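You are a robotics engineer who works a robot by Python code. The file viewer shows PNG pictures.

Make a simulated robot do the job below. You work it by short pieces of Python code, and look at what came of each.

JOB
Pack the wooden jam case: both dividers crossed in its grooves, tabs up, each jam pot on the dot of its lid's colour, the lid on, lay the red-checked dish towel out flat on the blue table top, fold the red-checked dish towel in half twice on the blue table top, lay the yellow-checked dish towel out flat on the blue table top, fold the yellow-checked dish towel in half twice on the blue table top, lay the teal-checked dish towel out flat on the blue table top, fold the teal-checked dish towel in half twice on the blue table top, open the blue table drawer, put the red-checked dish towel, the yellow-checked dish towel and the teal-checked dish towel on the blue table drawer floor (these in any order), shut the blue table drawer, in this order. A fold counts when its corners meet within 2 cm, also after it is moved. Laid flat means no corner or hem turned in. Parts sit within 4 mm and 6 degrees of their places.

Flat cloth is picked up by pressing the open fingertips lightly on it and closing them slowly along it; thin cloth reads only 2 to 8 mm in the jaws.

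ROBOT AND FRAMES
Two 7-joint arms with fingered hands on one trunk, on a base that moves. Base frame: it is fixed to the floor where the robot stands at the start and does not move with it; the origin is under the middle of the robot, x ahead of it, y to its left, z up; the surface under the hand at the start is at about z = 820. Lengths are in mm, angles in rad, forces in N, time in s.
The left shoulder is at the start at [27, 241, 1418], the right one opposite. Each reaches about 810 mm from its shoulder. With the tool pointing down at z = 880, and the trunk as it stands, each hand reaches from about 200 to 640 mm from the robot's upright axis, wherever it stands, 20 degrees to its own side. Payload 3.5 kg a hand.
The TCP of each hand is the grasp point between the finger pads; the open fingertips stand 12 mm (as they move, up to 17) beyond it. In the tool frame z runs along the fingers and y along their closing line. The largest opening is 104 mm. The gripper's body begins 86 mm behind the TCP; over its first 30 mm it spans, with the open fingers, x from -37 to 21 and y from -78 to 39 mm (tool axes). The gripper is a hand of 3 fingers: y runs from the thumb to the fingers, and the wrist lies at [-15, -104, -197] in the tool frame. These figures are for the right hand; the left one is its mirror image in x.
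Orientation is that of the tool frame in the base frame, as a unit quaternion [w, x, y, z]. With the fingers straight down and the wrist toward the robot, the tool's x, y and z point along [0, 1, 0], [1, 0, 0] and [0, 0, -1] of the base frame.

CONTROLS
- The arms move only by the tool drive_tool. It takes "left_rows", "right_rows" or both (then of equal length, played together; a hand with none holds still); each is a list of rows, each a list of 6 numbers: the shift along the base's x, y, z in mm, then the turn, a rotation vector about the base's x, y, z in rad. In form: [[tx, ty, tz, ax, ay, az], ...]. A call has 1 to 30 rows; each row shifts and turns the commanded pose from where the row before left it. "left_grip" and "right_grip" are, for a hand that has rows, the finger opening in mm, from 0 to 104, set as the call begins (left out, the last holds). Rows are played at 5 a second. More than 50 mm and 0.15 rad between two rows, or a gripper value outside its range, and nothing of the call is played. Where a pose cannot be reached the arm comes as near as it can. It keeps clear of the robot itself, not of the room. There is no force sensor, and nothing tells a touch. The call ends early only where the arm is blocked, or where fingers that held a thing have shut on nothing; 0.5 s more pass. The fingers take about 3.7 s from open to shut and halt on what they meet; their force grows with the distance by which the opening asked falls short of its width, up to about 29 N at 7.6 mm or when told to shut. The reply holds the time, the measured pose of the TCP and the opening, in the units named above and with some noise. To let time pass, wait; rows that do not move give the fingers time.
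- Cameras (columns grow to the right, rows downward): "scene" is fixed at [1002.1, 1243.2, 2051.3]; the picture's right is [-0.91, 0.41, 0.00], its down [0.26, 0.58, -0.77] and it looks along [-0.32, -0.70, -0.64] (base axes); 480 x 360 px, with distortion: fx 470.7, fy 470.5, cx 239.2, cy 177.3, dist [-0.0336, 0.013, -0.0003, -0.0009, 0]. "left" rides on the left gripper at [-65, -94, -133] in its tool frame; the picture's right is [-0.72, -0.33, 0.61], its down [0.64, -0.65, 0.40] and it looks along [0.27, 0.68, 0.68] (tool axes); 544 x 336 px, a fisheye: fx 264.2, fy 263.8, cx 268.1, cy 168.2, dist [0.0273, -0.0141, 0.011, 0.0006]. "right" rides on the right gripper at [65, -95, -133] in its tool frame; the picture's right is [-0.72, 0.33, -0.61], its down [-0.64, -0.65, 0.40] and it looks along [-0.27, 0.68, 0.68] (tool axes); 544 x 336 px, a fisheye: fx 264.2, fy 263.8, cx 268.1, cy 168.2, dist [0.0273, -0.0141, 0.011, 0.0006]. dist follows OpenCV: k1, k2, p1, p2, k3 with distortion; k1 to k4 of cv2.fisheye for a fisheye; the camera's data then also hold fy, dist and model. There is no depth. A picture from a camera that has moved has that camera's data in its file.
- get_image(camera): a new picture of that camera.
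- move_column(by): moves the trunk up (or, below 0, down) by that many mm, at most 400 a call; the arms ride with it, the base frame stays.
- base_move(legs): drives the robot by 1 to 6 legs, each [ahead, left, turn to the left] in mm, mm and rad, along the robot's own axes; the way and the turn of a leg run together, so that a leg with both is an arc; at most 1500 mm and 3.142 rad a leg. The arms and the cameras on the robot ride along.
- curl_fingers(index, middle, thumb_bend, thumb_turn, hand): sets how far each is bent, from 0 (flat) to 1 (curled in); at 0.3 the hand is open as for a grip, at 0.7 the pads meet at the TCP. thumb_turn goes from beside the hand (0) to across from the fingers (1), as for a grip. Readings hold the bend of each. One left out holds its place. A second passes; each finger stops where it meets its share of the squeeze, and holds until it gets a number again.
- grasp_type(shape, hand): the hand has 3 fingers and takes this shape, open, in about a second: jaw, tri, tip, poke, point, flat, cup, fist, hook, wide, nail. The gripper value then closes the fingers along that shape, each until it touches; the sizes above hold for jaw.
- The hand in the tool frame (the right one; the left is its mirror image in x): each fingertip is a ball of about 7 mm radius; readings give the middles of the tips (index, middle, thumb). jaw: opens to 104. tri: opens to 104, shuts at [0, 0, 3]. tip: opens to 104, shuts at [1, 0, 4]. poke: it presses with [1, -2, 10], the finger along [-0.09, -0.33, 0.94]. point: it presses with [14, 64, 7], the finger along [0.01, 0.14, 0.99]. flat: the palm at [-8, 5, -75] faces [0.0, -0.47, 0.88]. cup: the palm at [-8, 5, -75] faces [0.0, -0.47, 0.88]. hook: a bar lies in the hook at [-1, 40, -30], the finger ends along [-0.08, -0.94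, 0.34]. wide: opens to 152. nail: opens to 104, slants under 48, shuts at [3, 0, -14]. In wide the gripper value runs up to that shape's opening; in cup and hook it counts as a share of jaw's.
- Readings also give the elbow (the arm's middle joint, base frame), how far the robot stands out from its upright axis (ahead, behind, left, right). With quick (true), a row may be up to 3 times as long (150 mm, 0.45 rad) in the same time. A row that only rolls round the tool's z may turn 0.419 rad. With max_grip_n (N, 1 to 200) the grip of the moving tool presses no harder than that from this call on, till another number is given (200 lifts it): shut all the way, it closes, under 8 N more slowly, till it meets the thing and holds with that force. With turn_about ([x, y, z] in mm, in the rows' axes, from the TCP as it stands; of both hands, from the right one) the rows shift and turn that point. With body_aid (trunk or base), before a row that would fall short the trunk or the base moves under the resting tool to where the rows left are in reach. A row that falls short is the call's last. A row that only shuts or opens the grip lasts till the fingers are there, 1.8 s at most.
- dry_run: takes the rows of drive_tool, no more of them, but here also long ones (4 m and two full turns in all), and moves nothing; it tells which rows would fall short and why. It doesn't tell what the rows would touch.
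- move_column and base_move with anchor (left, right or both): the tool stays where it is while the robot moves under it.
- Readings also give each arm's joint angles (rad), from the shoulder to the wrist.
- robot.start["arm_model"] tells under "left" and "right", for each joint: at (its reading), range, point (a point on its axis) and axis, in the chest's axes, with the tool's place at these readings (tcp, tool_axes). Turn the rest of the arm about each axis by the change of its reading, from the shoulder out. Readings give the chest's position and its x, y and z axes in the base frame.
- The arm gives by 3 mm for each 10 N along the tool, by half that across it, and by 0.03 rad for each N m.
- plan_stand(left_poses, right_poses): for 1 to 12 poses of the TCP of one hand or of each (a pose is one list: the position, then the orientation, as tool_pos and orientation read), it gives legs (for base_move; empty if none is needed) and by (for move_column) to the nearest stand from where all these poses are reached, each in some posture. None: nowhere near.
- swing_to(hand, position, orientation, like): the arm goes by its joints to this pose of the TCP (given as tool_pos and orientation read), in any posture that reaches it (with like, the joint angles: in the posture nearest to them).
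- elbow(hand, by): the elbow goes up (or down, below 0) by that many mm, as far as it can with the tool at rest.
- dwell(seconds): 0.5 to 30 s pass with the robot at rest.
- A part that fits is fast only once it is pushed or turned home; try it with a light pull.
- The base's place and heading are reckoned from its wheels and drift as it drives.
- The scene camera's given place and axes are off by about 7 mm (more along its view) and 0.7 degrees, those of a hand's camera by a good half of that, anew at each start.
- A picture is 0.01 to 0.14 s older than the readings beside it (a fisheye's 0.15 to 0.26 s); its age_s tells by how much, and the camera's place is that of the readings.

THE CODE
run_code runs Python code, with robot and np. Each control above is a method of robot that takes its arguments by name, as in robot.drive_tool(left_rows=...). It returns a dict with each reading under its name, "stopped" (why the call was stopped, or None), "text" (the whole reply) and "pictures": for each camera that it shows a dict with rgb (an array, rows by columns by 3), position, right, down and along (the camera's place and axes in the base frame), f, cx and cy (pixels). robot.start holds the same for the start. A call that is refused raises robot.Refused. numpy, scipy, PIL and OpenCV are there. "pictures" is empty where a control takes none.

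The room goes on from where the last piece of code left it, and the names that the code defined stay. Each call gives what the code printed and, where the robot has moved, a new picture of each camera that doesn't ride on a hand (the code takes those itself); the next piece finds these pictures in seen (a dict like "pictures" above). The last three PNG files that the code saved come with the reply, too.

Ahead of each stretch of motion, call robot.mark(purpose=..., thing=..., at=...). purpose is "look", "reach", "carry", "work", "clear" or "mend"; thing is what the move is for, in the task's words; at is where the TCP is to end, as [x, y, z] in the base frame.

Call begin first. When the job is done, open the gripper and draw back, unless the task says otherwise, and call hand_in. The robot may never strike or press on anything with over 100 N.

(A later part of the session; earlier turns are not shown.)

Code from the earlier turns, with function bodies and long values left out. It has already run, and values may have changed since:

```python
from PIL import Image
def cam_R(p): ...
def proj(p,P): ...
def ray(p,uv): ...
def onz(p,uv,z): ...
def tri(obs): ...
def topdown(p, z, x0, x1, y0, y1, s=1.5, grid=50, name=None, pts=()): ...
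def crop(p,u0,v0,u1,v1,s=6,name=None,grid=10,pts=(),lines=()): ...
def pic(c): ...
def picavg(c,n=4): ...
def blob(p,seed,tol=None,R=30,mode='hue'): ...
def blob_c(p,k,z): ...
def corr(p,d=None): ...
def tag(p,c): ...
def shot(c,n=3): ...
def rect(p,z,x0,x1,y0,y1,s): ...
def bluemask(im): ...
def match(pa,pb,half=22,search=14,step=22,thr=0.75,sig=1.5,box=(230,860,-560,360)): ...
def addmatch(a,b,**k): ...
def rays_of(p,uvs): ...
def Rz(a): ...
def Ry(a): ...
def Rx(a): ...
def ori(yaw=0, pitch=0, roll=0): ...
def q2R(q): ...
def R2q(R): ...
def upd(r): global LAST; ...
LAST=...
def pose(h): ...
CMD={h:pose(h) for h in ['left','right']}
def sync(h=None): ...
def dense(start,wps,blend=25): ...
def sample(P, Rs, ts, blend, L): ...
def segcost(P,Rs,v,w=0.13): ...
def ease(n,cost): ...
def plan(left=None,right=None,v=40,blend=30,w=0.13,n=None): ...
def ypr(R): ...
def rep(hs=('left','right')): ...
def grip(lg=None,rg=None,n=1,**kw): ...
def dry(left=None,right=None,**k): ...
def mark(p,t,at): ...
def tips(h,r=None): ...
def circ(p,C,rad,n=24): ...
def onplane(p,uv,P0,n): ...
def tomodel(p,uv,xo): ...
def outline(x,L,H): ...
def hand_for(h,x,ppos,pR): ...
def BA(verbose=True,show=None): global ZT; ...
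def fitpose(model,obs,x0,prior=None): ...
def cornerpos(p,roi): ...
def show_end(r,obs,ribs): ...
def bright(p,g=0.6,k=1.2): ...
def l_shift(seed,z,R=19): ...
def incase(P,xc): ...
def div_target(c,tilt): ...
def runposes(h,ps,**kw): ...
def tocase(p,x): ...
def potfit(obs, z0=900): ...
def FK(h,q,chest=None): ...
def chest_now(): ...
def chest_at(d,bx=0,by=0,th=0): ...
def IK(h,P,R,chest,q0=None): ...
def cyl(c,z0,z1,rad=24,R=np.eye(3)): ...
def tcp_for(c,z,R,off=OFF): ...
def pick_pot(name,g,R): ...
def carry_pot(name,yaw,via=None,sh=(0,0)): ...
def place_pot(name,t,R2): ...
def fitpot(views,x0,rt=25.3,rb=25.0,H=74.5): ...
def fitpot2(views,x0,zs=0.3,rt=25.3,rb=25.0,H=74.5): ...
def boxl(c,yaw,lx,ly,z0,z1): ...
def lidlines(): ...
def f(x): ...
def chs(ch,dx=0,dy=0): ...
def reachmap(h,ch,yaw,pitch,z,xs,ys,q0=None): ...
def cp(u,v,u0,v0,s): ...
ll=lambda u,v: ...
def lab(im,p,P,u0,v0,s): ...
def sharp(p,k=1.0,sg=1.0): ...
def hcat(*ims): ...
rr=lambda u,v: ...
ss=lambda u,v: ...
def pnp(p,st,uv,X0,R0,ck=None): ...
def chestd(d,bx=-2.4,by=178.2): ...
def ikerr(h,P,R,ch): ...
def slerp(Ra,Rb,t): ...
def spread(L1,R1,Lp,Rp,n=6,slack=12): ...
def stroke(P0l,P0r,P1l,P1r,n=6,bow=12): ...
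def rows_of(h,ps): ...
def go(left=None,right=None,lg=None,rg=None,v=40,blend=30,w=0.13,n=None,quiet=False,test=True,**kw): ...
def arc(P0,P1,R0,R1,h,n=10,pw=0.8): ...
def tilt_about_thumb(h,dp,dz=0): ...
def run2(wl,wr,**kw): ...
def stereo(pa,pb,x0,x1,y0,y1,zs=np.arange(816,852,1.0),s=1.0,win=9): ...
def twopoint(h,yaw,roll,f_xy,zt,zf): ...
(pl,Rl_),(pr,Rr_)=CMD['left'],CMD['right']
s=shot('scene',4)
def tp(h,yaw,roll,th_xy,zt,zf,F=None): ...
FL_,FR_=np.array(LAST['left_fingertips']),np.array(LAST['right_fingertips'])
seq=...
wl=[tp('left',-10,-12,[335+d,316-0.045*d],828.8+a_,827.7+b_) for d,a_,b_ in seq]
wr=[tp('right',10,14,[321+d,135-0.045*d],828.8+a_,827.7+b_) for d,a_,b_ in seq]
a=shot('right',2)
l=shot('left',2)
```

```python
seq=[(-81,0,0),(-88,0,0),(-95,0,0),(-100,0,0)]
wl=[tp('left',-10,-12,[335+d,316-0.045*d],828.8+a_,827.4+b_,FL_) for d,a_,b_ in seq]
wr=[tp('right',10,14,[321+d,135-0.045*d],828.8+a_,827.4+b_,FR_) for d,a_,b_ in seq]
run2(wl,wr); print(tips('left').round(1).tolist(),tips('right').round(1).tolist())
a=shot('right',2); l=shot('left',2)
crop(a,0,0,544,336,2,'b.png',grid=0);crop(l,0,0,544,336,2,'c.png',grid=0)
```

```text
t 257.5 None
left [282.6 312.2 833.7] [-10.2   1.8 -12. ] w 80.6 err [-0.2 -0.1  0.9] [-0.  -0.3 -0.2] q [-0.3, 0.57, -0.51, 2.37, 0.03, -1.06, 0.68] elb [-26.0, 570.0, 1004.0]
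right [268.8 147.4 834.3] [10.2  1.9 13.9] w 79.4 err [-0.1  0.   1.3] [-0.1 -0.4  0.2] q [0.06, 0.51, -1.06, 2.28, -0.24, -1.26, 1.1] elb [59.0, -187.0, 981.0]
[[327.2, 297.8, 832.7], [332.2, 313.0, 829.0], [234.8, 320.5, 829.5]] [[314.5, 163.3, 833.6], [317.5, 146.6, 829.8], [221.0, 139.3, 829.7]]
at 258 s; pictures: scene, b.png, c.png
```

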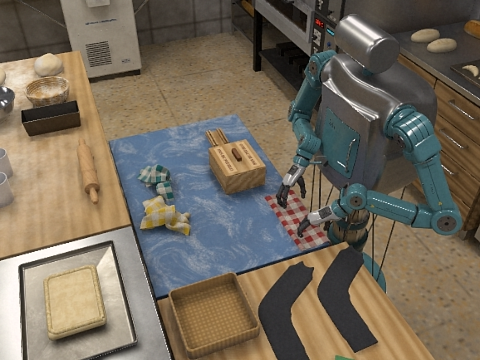

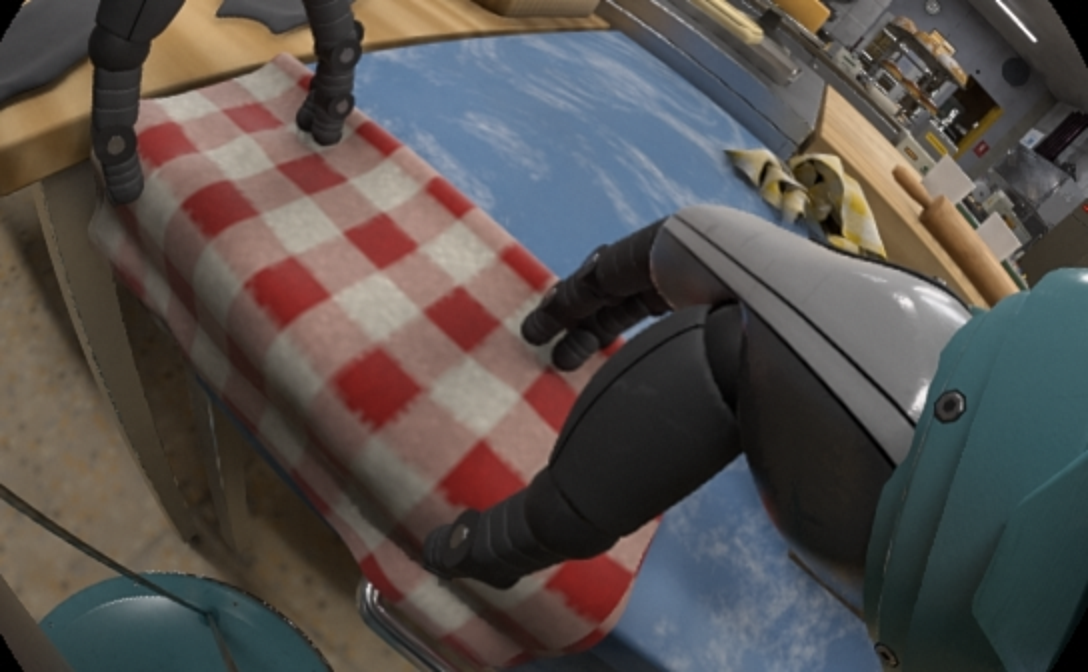

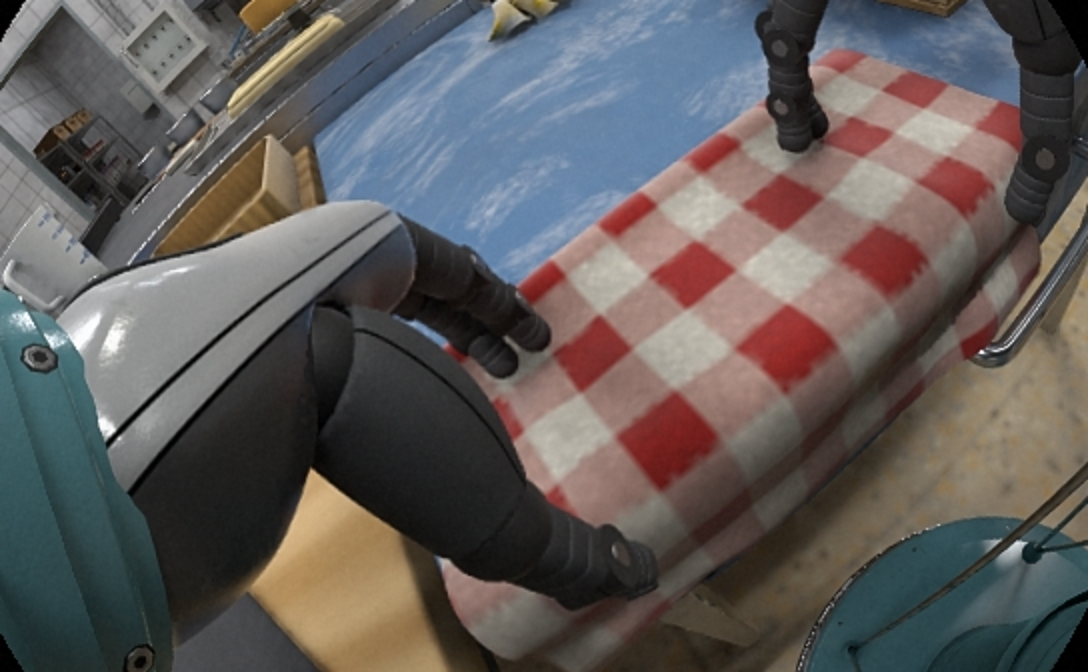

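```python
seq=[(-98,3,0),(-90,5,0),(-76,5,0),(-58,5,0),(-40,5,0),(-22,5,0),(-6,5,0),(4,5,0),(8,5,0)]
wl=[tp('left',-10,-12,[335+d,316-0.045*d],828.8+a_,827.4+b_,FL_) for d,a_,b_ in seq]
wr=[tp('right',10,14,[321+d+(d+100)*0.03,135-0.045*d],828.8+a_,827.4+b_,FR_) for d,a_,b_ in seq]
mark('mend','red-checked dish towel',wr[-1][0])
run2(wl,wr); print(tips('left').round(1).tolist(),tips('right').round(1).tolist())
a=shot('right',2); l=shot('left',2); s=shot('scene',4)
crop(a,0,0,544,336,2,'b.png',grid=0);crop(l,0,0,544,336,2,'c.png',grid=0); topdown(s,822,200,600,-20,460,2,grid=50,name='a.png')
```

```text
t 260.8 None
left [390.3 307.4 836.4] [-10.2  -1.5 -12.1] w 80.6 err [-0.7 -0.1  1.2] [-0.1 -0.1 -0.2] q [0.1, 0.46, -0.51, 2.09, 0.29, -1.2, 0.57] elb [79.0, 542.0, 979.0]
right [379.5 142.1 836.9] [ 9.8 -1.2 13.9] w 79.6 err [-0.8 -0.5  1.4] [-0.1 -0.3 -0.2] q [0.34, 0.44, -0.92, 2.04, 0.13, -1.24, 0.97] elb [140.0, -168.0, 986.0]
[[434.8, 293.1, 832.8], [439.5, 308.2, 828.9], [342.4, 315.7, 834.9]] [[425.3, 157.7, 833.7], [427.9, 140.9, 829.9], [331.5, 134.3, 834.9]]
at 261 s; pictures: scene, b.png, c.png, a.png
```

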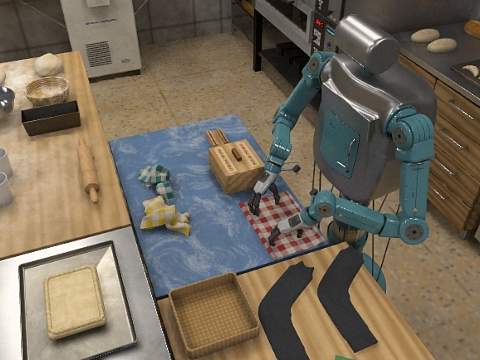

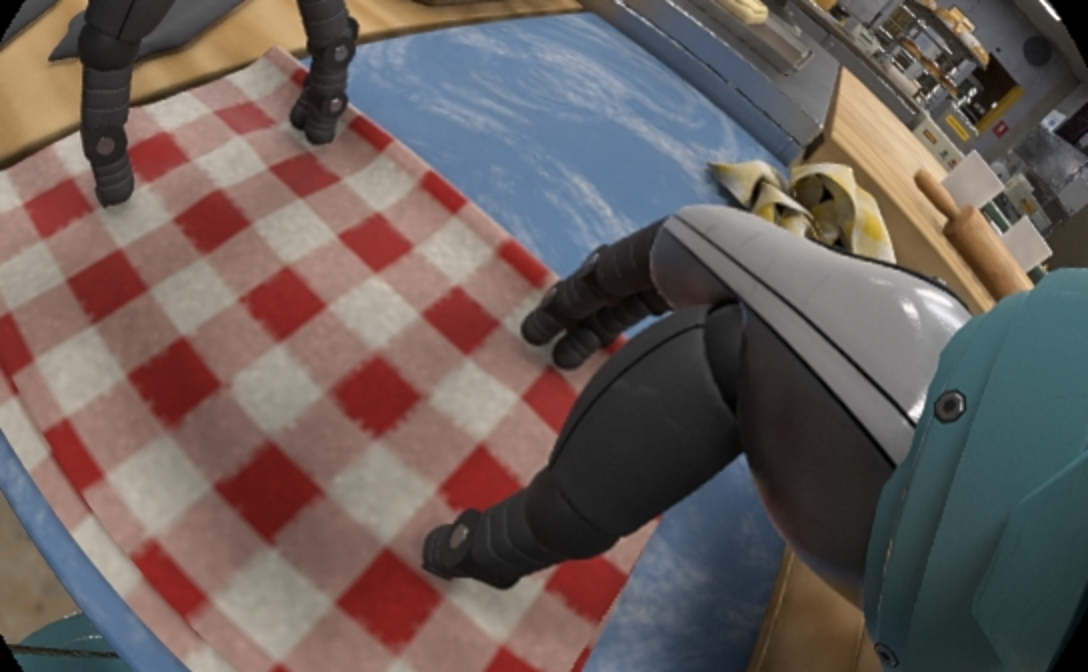

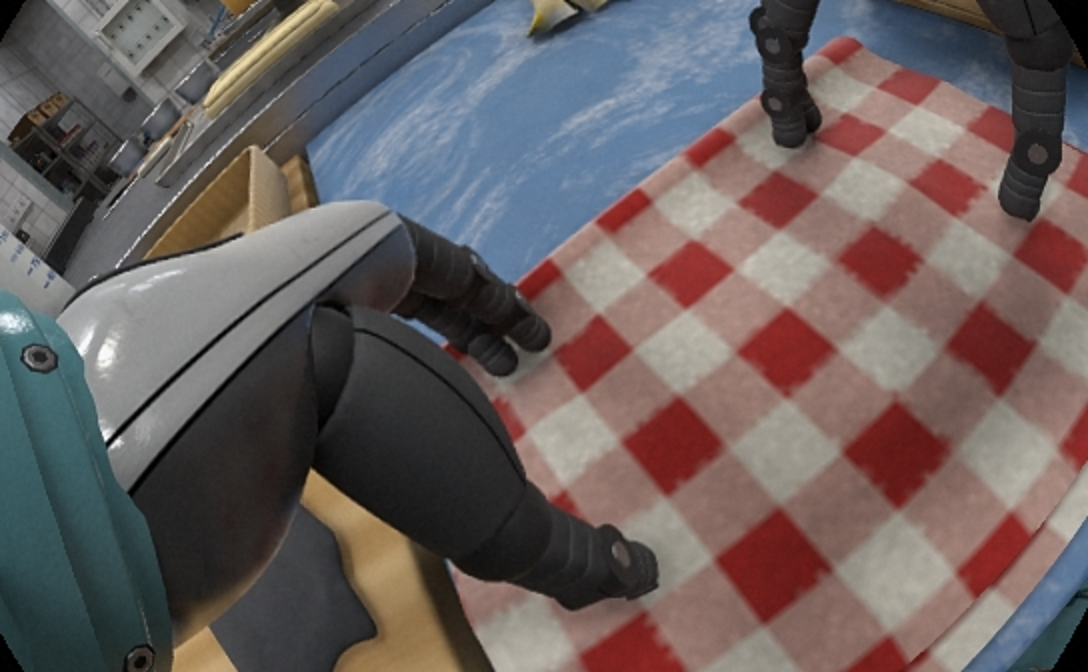

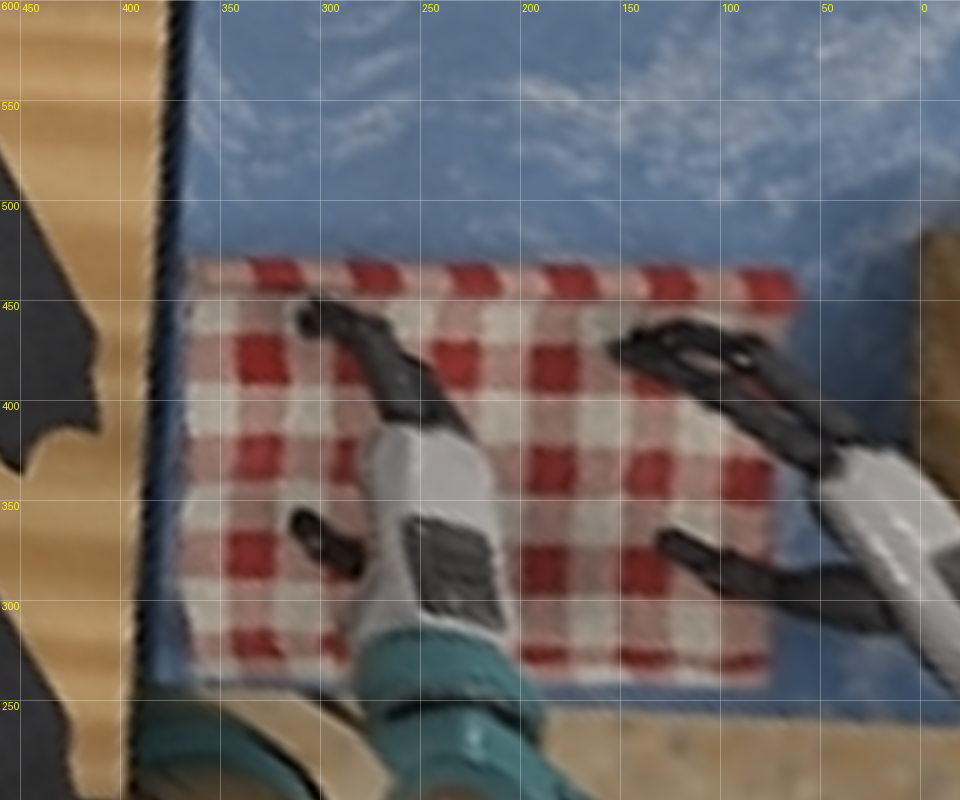

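```python
(pl,Rl_),(pr,Rr_)=CMD['left'],CMD['right']
mark('reach','red-checked dish towel',[295,222,833])
go(left=[(pl+[0,0,28],Rl_),(np.array([442,232,890.]),ori(-88))],right=[(pr+[0,0,28],Rr_),(np.array([296,215,890.]),ori(85))],v=30,blend=12,w=0.14)
a=shot('right',3); l=shot('left',3); s=shot('scene',4)
topdown(a,822,230,490,50,400,3,grid=20,name='a.png'); topdown(l,822,230,490,50,400,3,grid=20,name='b.png')
```

```text
t 264.0 rows 13 stopped None
left [441.4 232.3 890.5] [-88.3  -0.2   0. ] w 80.2 err [-0.6  0.3  0.5] [ 0.2  0.  -0.3] q [0.78, 0.4, -0.84, 1.61, 1.2, -1.32, -0.75] elb [246.0, 519.0, 1046.0]
right [294.8 214.3 891.1] [85.   0.2 -0.2] w 79.2 err [-1.2 -0.7  1.1] [ 0.2 -0.2 -0. ] q [0.79, 0.43, -1.28, 2.08, 0.84, -1.16, -0.05] elb [242.0, -162.0, 1042.0]
at 264 s; pictures: scene, a.png, b.png
```

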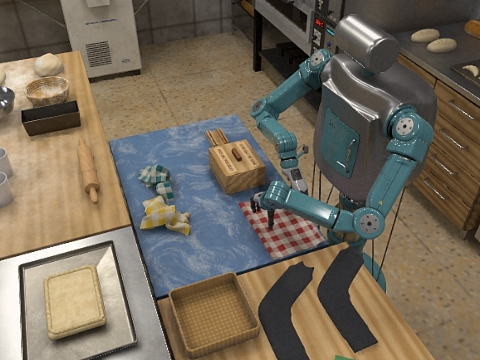

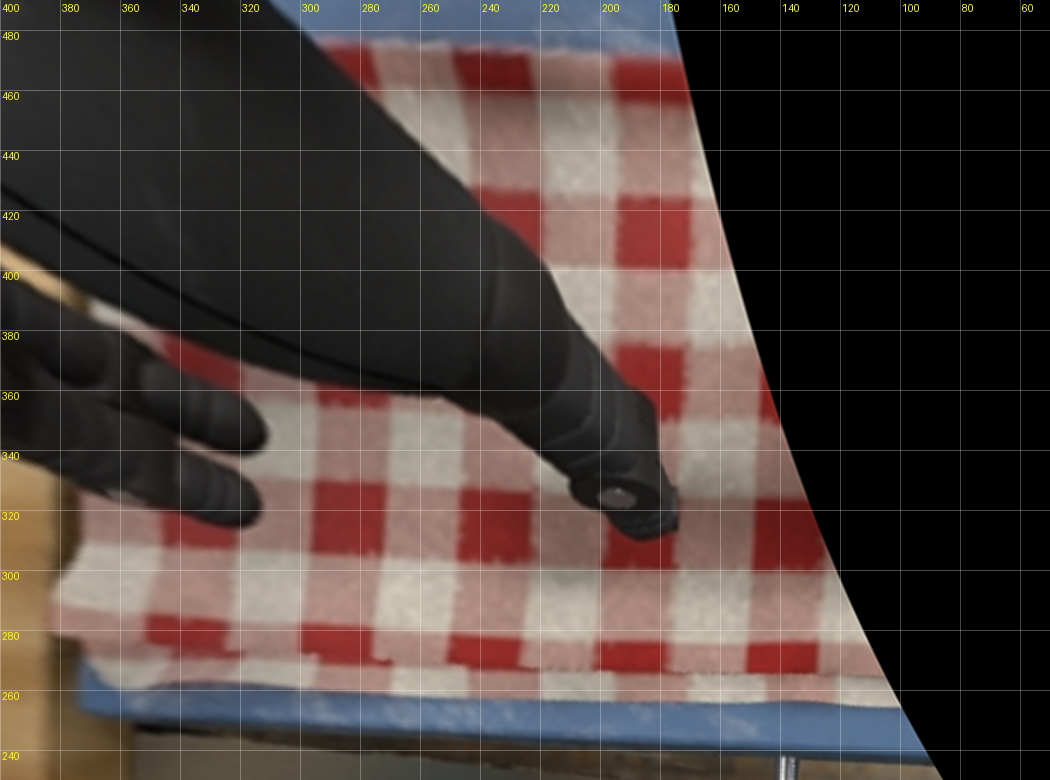

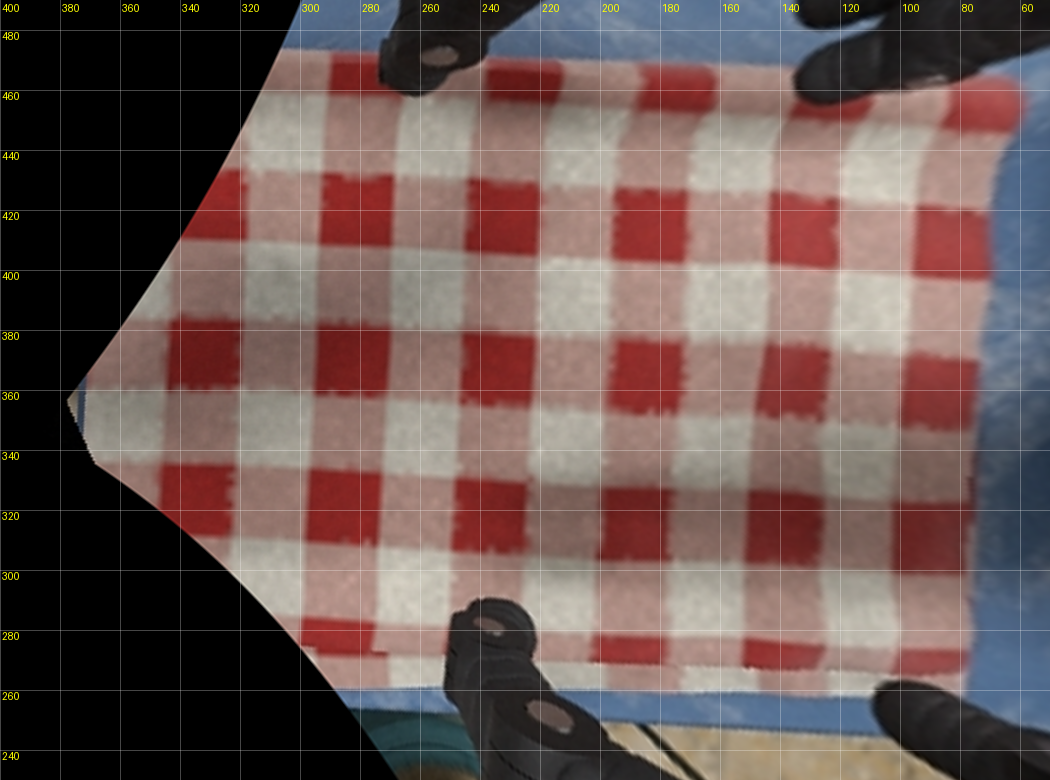

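```python
import inspect, time
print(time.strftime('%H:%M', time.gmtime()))
S=shot('scene','s'); L=shot('left','l'); R_=shot('right','r')
rep()
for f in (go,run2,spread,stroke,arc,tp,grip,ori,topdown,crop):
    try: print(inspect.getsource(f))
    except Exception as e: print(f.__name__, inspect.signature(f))
```

```text
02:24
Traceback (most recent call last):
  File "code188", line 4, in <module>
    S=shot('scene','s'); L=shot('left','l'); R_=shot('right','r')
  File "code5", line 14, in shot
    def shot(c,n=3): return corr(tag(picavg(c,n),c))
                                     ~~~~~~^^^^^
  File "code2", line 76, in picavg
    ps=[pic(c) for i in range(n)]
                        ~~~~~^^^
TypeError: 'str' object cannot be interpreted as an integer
at 264 s; pictures: none, as the robot has not moved
```

```python
S=shot('scene'); L=shot('left'); R_=shot('right')
rep()
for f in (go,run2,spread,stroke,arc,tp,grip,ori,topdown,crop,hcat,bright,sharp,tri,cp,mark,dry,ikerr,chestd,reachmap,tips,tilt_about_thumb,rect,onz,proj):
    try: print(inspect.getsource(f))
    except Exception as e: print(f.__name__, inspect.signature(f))
```

```text
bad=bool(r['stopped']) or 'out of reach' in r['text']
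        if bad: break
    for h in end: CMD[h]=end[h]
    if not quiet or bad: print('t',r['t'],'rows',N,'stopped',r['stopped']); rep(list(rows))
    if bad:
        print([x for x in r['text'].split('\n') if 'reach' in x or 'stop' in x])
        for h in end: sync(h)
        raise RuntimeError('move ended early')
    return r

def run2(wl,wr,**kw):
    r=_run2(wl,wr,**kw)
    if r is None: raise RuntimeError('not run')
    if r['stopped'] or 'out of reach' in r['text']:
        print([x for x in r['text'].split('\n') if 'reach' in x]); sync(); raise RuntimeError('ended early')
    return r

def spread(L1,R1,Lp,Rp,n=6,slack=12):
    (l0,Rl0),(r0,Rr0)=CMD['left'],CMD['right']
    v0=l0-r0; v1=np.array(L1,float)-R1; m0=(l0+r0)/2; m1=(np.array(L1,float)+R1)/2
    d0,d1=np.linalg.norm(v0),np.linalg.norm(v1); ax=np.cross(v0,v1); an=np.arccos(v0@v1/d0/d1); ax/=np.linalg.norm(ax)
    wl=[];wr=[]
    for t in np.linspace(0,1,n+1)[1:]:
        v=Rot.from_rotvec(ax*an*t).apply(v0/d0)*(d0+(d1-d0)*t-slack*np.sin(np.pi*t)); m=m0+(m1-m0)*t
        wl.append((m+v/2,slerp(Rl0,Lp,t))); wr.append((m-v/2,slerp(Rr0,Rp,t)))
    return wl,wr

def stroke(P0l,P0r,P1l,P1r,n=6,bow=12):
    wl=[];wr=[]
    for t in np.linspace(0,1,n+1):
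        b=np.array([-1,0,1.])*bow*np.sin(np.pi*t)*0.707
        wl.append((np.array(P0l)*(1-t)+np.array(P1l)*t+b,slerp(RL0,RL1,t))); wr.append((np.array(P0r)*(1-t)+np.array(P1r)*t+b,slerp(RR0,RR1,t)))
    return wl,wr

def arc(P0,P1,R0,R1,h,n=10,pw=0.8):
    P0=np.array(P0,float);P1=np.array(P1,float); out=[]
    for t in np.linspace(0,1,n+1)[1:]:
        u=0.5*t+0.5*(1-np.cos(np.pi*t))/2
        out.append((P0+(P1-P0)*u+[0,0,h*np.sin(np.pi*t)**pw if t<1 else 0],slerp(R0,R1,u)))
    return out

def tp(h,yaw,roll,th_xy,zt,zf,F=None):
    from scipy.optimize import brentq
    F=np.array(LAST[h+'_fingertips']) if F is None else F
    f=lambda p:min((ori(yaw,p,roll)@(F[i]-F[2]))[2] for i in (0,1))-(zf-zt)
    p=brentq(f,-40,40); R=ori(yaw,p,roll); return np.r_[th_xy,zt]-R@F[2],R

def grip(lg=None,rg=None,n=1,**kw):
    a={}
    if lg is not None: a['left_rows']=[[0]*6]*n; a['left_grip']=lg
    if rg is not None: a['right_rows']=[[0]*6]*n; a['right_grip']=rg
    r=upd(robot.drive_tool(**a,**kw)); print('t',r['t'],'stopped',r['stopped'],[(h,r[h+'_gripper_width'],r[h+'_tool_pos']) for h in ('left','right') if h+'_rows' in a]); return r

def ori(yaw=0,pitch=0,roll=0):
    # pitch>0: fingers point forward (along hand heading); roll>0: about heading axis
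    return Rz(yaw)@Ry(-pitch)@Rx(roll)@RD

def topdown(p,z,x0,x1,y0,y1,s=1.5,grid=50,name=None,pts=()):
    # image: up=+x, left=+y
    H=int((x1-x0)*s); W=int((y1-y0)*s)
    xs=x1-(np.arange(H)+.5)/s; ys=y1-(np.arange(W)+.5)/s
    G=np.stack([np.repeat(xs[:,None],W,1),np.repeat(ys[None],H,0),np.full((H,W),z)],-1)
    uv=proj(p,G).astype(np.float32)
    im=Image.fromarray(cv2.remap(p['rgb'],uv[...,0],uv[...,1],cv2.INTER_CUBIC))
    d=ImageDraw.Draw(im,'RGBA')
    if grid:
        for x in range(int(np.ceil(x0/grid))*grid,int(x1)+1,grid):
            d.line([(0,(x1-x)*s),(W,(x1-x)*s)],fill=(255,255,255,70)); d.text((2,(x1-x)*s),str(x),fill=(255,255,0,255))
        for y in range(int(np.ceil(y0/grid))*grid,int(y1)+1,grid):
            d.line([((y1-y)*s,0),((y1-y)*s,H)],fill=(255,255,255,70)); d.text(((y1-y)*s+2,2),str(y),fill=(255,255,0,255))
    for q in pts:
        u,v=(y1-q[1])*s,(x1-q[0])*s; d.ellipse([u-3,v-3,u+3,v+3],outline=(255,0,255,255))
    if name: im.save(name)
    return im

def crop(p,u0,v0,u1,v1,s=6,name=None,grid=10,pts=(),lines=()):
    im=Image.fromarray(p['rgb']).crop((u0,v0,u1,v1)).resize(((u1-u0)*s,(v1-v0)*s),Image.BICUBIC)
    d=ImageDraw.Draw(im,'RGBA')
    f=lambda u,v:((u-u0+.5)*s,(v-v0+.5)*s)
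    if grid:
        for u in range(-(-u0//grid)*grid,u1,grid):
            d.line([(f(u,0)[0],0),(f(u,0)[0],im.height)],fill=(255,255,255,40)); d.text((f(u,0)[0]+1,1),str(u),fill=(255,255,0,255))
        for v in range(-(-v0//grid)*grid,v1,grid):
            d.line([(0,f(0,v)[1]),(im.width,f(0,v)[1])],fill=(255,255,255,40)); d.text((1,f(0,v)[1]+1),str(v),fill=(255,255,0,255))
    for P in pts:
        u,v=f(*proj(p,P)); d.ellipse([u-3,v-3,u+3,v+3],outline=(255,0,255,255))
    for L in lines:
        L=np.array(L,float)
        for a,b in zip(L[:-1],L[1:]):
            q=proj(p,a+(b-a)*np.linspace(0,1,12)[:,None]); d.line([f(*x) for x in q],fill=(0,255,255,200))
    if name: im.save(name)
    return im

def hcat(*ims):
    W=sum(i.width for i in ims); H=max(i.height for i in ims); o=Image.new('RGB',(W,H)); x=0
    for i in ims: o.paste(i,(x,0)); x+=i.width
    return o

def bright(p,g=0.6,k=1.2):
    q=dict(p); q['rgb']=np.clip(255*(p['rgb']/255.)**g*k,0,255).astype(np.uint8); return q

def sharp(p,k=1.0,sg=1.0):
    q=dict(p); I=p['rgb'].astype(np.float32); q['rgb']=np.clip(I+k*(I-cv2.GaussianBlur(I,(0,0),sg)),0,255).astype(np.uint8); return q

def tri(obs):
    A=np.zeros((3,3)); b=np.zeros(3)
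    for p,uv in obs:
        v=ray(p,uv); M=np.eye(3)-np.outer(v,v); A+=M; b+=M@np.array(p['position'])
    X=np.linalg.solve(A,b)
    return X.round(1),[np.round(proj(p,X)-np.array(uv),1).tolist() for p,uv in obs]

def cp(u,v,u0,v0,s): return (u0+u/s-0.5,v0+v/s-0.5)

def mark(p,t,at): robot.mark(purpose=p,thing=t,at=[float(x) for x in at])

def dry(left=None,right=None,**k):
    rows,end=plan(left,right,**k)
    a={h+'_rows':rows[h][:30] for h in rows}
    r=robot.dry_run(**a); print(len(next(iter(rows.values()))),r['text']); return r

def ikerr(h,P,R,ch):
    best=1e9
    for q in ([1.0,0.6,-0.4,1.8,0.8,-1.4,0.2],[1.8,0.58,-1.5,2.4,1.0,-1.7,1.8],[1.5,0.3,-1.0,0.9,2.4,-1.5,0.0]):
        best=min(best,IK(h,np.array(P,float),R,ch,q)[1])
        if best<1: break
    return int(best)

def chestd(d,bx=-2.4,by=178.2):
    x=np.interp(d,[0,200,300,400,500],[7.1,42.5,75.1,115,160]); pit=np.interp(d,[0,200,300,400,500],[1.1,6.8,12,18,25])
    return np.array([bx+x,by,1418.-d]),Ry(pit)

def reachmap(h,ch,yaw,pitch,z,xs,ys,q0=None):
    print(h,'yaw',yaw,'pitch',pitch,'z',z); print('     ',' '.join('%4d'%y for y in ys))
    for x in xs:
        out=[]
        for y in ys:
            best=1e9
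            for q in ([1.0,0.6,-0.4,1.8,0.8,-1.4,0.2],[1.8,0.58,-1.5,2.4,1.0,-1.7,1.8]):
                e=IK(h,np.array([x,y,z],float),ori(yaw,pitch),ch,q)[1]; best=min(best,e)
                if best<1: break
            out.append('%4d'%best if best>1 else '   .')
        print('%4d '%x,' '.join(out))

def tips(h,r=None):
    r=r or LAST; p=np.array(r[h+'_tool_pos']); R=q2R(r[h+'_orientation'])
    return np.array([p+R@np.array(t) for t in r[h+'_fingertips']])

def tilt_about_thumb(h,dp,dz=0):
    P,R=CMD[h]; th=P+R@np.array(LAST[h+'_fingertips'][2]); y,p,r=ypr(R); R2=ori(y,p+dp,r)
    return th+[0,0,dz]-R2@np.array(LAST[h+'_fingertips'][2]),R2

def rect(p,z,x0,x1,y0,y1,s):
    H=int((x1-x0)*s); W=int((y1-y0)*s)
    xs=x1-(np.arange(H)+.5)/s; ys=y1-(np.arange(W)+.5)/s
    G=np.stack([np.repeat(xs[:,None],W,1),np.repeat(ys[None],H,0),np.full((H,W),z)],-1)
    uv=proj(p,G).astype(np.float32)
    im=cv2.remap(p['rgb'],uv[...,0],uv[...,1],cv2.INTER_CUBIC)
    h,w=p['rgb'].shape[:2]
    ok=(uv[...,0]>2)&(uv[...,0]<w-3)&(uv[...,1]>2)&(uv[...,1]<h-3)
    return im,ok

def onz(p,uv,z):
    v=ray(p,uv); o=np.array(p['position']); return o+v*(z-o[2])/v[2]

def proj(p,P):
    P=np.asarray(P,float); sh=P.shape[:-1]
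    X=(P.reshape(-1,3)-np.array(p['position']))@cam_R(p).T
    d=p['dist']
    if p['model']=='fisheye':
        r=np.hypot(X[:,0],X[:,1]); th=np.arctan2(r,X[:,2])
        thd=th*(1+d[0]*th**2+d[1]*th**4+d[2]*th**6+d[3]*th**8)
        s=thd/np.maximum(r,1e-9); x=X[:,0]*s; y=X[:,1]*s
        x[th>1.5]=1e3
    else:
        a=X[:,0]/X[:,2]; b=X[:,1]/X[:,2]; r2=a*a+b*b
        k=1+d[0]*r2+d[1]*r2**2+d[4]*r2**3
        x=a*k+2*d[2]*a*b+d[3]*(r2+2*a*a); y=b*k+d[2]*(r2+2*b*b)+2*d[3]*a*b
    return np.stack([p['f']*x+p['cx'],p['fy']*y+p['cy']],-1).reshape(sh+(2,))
at 264 s; pictures: none, as the robot has not moved
```

```python
S=shot('scene'); L=shot('left'); R_=shot('right')
rep()
Image.fromarray(S['rgb']).resize((1440,1080),Image.BICUBIC).save('s.png')
hcat(Image.fromarray(bright(L)['rgb']).resize((1088,672),Image.BICUBIC),Image.fromarray(bright(R_)['rgb']).resize((1088,672),Image.BICUBIC)).save('lr.png')
```

```text
left [441.4 232.3 890.5] [-88.3  -0.2   0. ] w 80.2 err [-0.6  0.3  0.5] [ 0.2  0.  -0.3] q [0.78, 0.4, -0.84, 1.61, 1.2, -1.32, -0.75] elb [246.0, 519.0, 1046.0]
right [294.8 214.3 891.1] [85.   0.2 -0.2] w 79.2 err [-1.2 -0.7  1.1] [ 0.2 -0.2 -0. ] q [0.79, 0.43, -1.28, 2.08, 0.84, -1.16, -0.05] elb [242.0, -162.0, 1042.0]
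at 264 s; pictures: s.png
```

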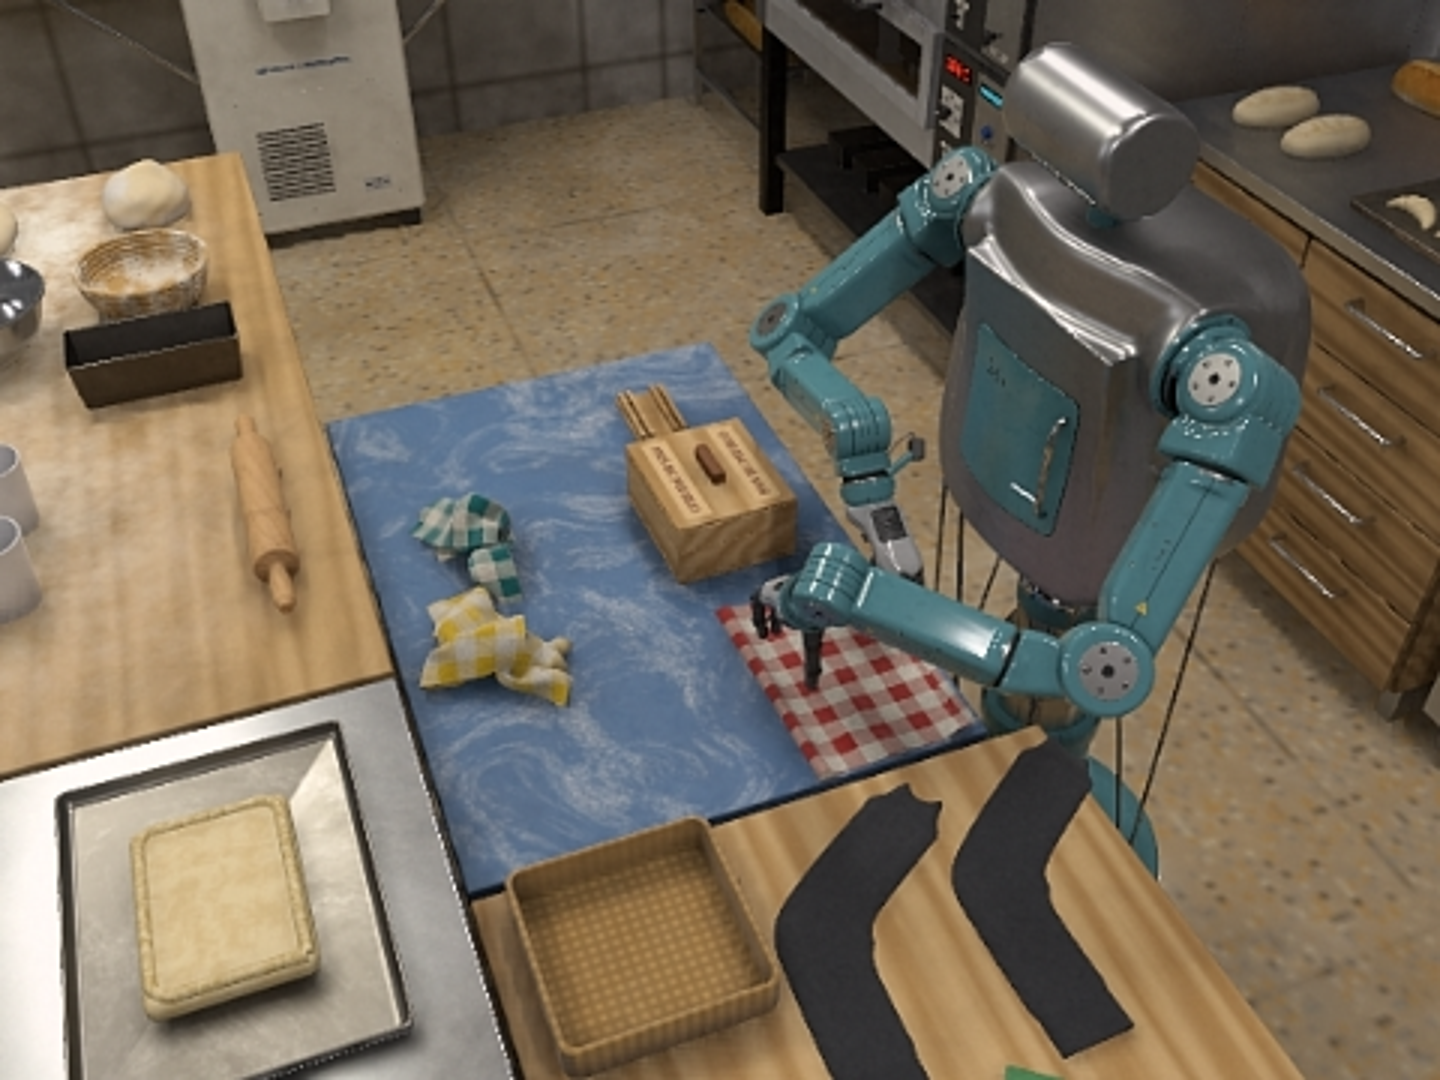

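View /tmp/lr.png

```text
The path /tmp/lr.png does not exist. Please provide a valid path.
```

```python
import os; print(os.getcwd())
a=Image.fromarray(bright(L)['rgb']).resize((1088,672),Image.BICUBIC); a.save('l.png')
b=Image.fromarray(bright(R_)['rgb']).resize((1088,672),Image.BICUBIC); b.save('r.png')
hcat(topdown(bright(L),823,220,520,30,420,2),topdown(bright(R_),823,220,520,30,420,2)).save('td.png')
```

```text
/workdir/runs/start0
at 264 s; pictures: l.png, r.png, td.png
```

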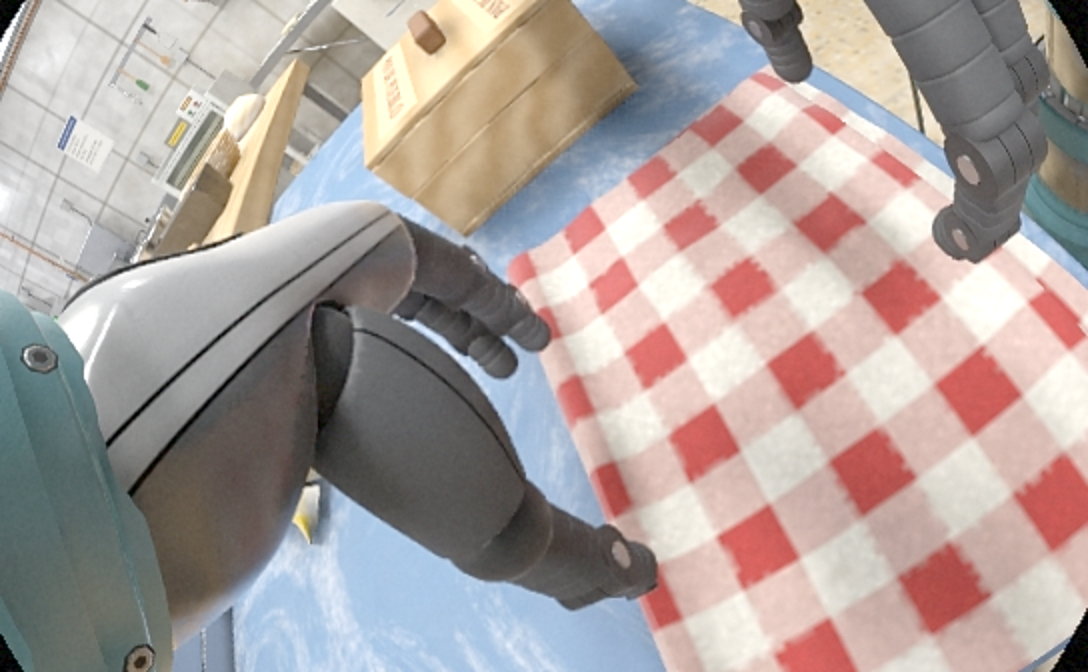

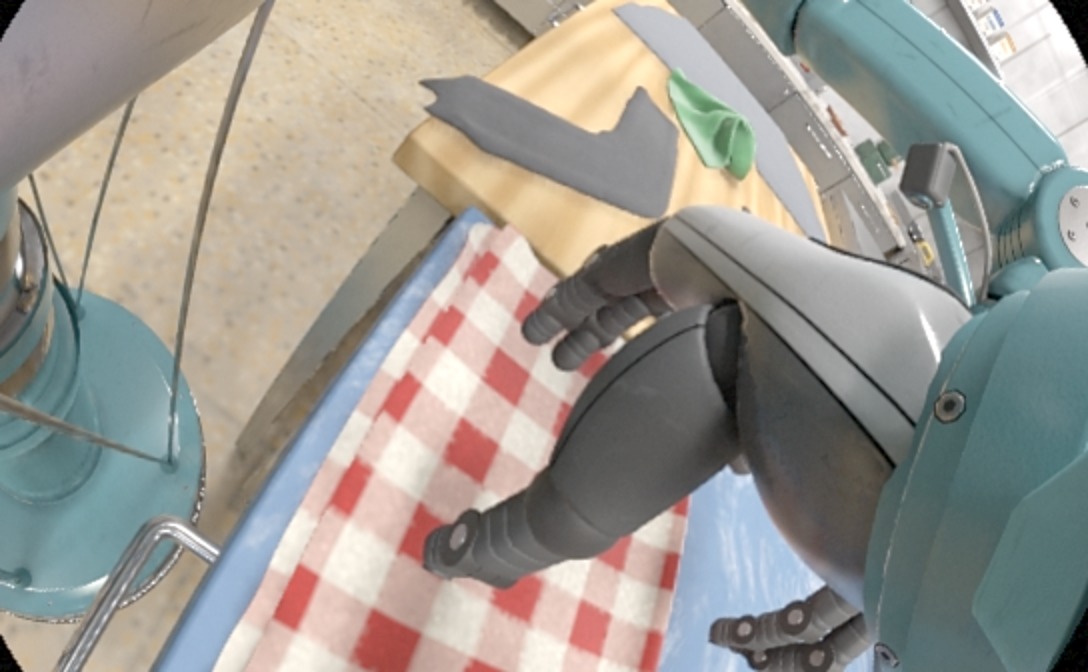

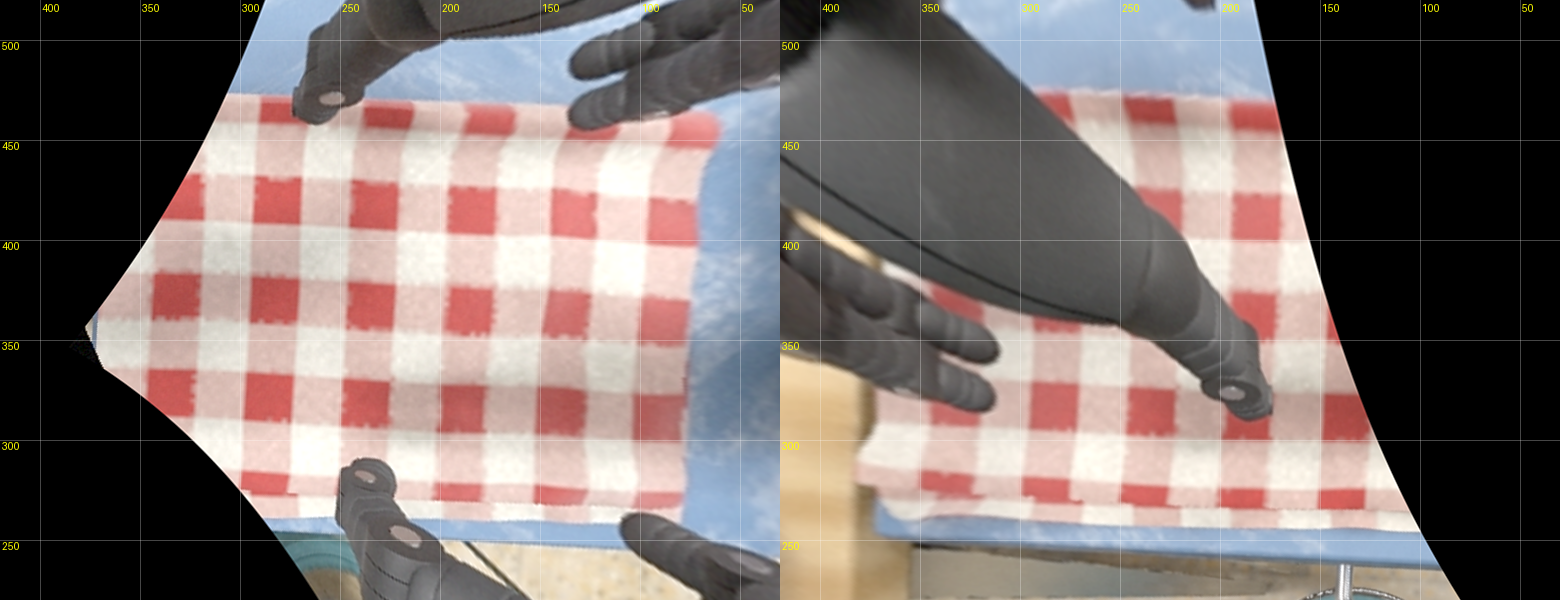

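```python
RRa=ori(87.5); RLa=ori(-92.5)
Pr=np.array([293,225.0,850]); Pl=np.array([438,218.5,850])
mark('reach','red-checked dish towel',Pr)
go(left=[(Pl,RLa)],right=[(Pr,RRa)],lg=36,rg=36,v=12,n=6)
print(tips('left').round(1),tips('right').round(1))
print(LAST['left_fingertips'],LAST['right_fingertips'])
```

```text
t 265.7 rows 6 stopped None
left [437.6 218.5 850.1] [-92.2  -0.2  -0.1] w 33.4 err [-0.4  0.   0.1] [0.2 0.1 0.3] q [0.75, 0.34, -0.88, 1.48, 1.19, -1.26, -0.89] elb [243.0, 502.0, 1037.0]
right [291.7 224.5 850.9] [87.3  0.2 -0.1] w 34.2 err [-1.3 -0.5  0.9] [ 0.2 -0.1 -0.2] q [0.74, 0.4, -1.32, 1.96, 0.82, -1.07, -0.14] elb [233.0, -152.0, 1031.0]
[[431.  194.3 846.6]
 [448.4 193.3 846. ]
 [438.5 243.8 847.6]] [[286.3 250.1 846.4]
 [303.7 248.9 847.1]
 [290.2 198.2 848.3]]
[[-5.7, 24.4, 3.4], [11.8, 24.8, 4.0], [-0.1, -25.3, 2.6]] [[6.6, 25.3, 4.6], [-10.8, 24.9, 3.9], [0.2, -26.3, 2.5]]
at 266 s; pictures: scene
```

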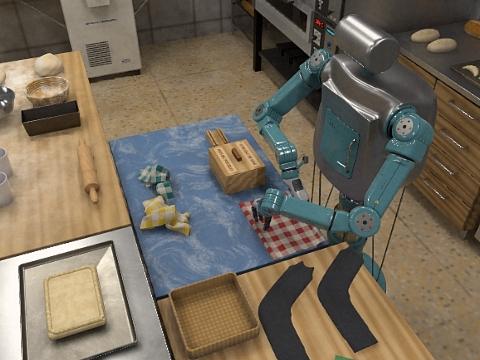

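```python
L=shot('left'); R_=shot('right')
pts=[np.r_[t[:2],823] for h in ('left','right') for t in tips(h)]
hcat(topdown(bright(L),823,240,490,120,330,3.5,pts=pts),topdown(bright(R_),823,240,490,120,330,3.5,pts=pts)).save('td.png')
```

```text
at 266 s; pictures: td.png
```

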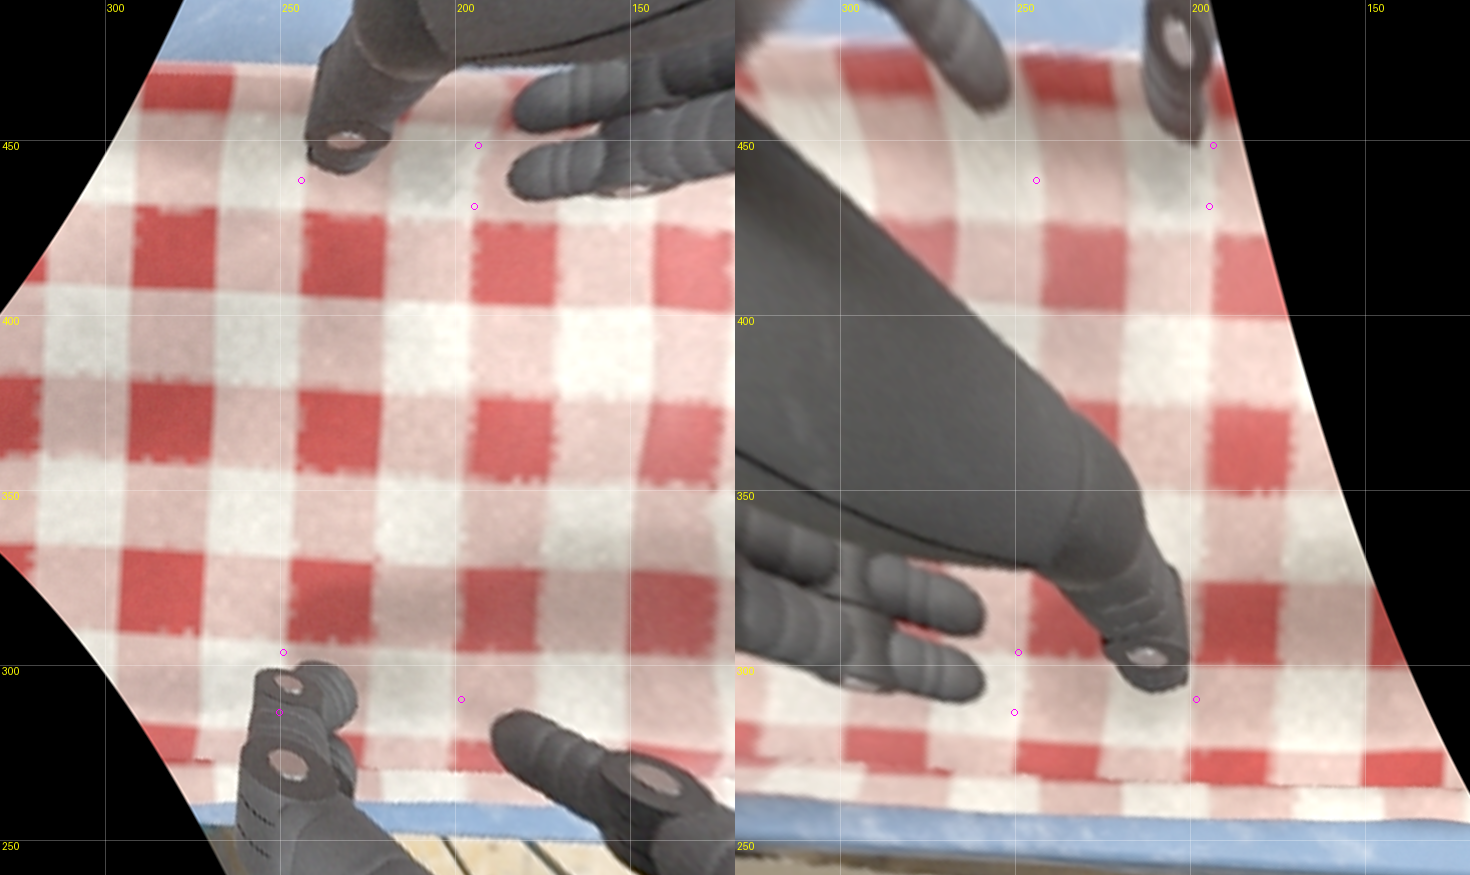

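```python
Pl,Rl=tp('left',-92.5,0,(439.0,242.3),828.0,828.0)
Pr,Rr=tp('right',87.5,0,(291.5,197.3),827.3,827.3)
print(Pl,ypr(Rl),Pr,ypr(Rr))
mark('reach','red-checked dish towel',Pr)
go(left=[(Pl,Rl)],right=[(Pr,Rr)],v=8)
print(tips('left').round(1),tips('right').round(1))
grip(lg=0,rg=0,n=1,max_grip_n=12)
print(tips('left').round(1),tips('right').round(1))
L=shot('left'); R_=shot('right')
Image.fromarray(bright(L)['rgb']).resize((1088,672),Image.BICUBIC).save('l.png')
Image.fromarray(bright(R_)['rgb']).resize((1088,672),Image.BICUBIC).save('r.png')
```

```text
[437.99993286 217.10213814 831.30569561] [-92.5   1.6   0. ] [292.84161632 223.44294845 830.86739572] [87.5  2.3  0. ]
t 266.8 rows 4 stopped None
left [437.3 216.9 833.5] [-92.8   1.4   0.4] w 34.6 err [-0.7 -0.2  2.2] [ 0.2 -0.4 -0.2] q [0.72, 0.34, -0.88, 1.43, 1.21, -1.22, -0.96] elb [238.0, 500.0, 1031.0]
right [291.4 223.3 834. ] [87.6  2.3 -0.1] w 35.5 err [-1.4 -0.1  3.1] [-0.  -0.1  0.1] q [0.71, 0.42, -1.33, 1.92, 0.83, -0.98, -0.21] elb [224.0, -158.0, 1026.0]
[[430.5 192.7 830.6]
 [447.9 191.5 830.2]
 [438.4 242.4 829.6]] [[285.9 249.  830.4]
 [303.2 247.9 831.1]
 [290.1 197.2 830.4]]
t 269.1 stopped None [('left', 0.0, [437.7, 216.3, 833.9]), ('right', 0.2, [291.5, 222.8, 832.2])]
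[[430.8 214.5 829.3]
 [448.5 211.3 829. ]
 [437.9 227.8 829.8]] [[286.6 223.1 829.4]
 [302.5 221.5 829.5]
 [292.  214.4 831.2]]
at 269 s; pictures: scene, l.png, r.png
```

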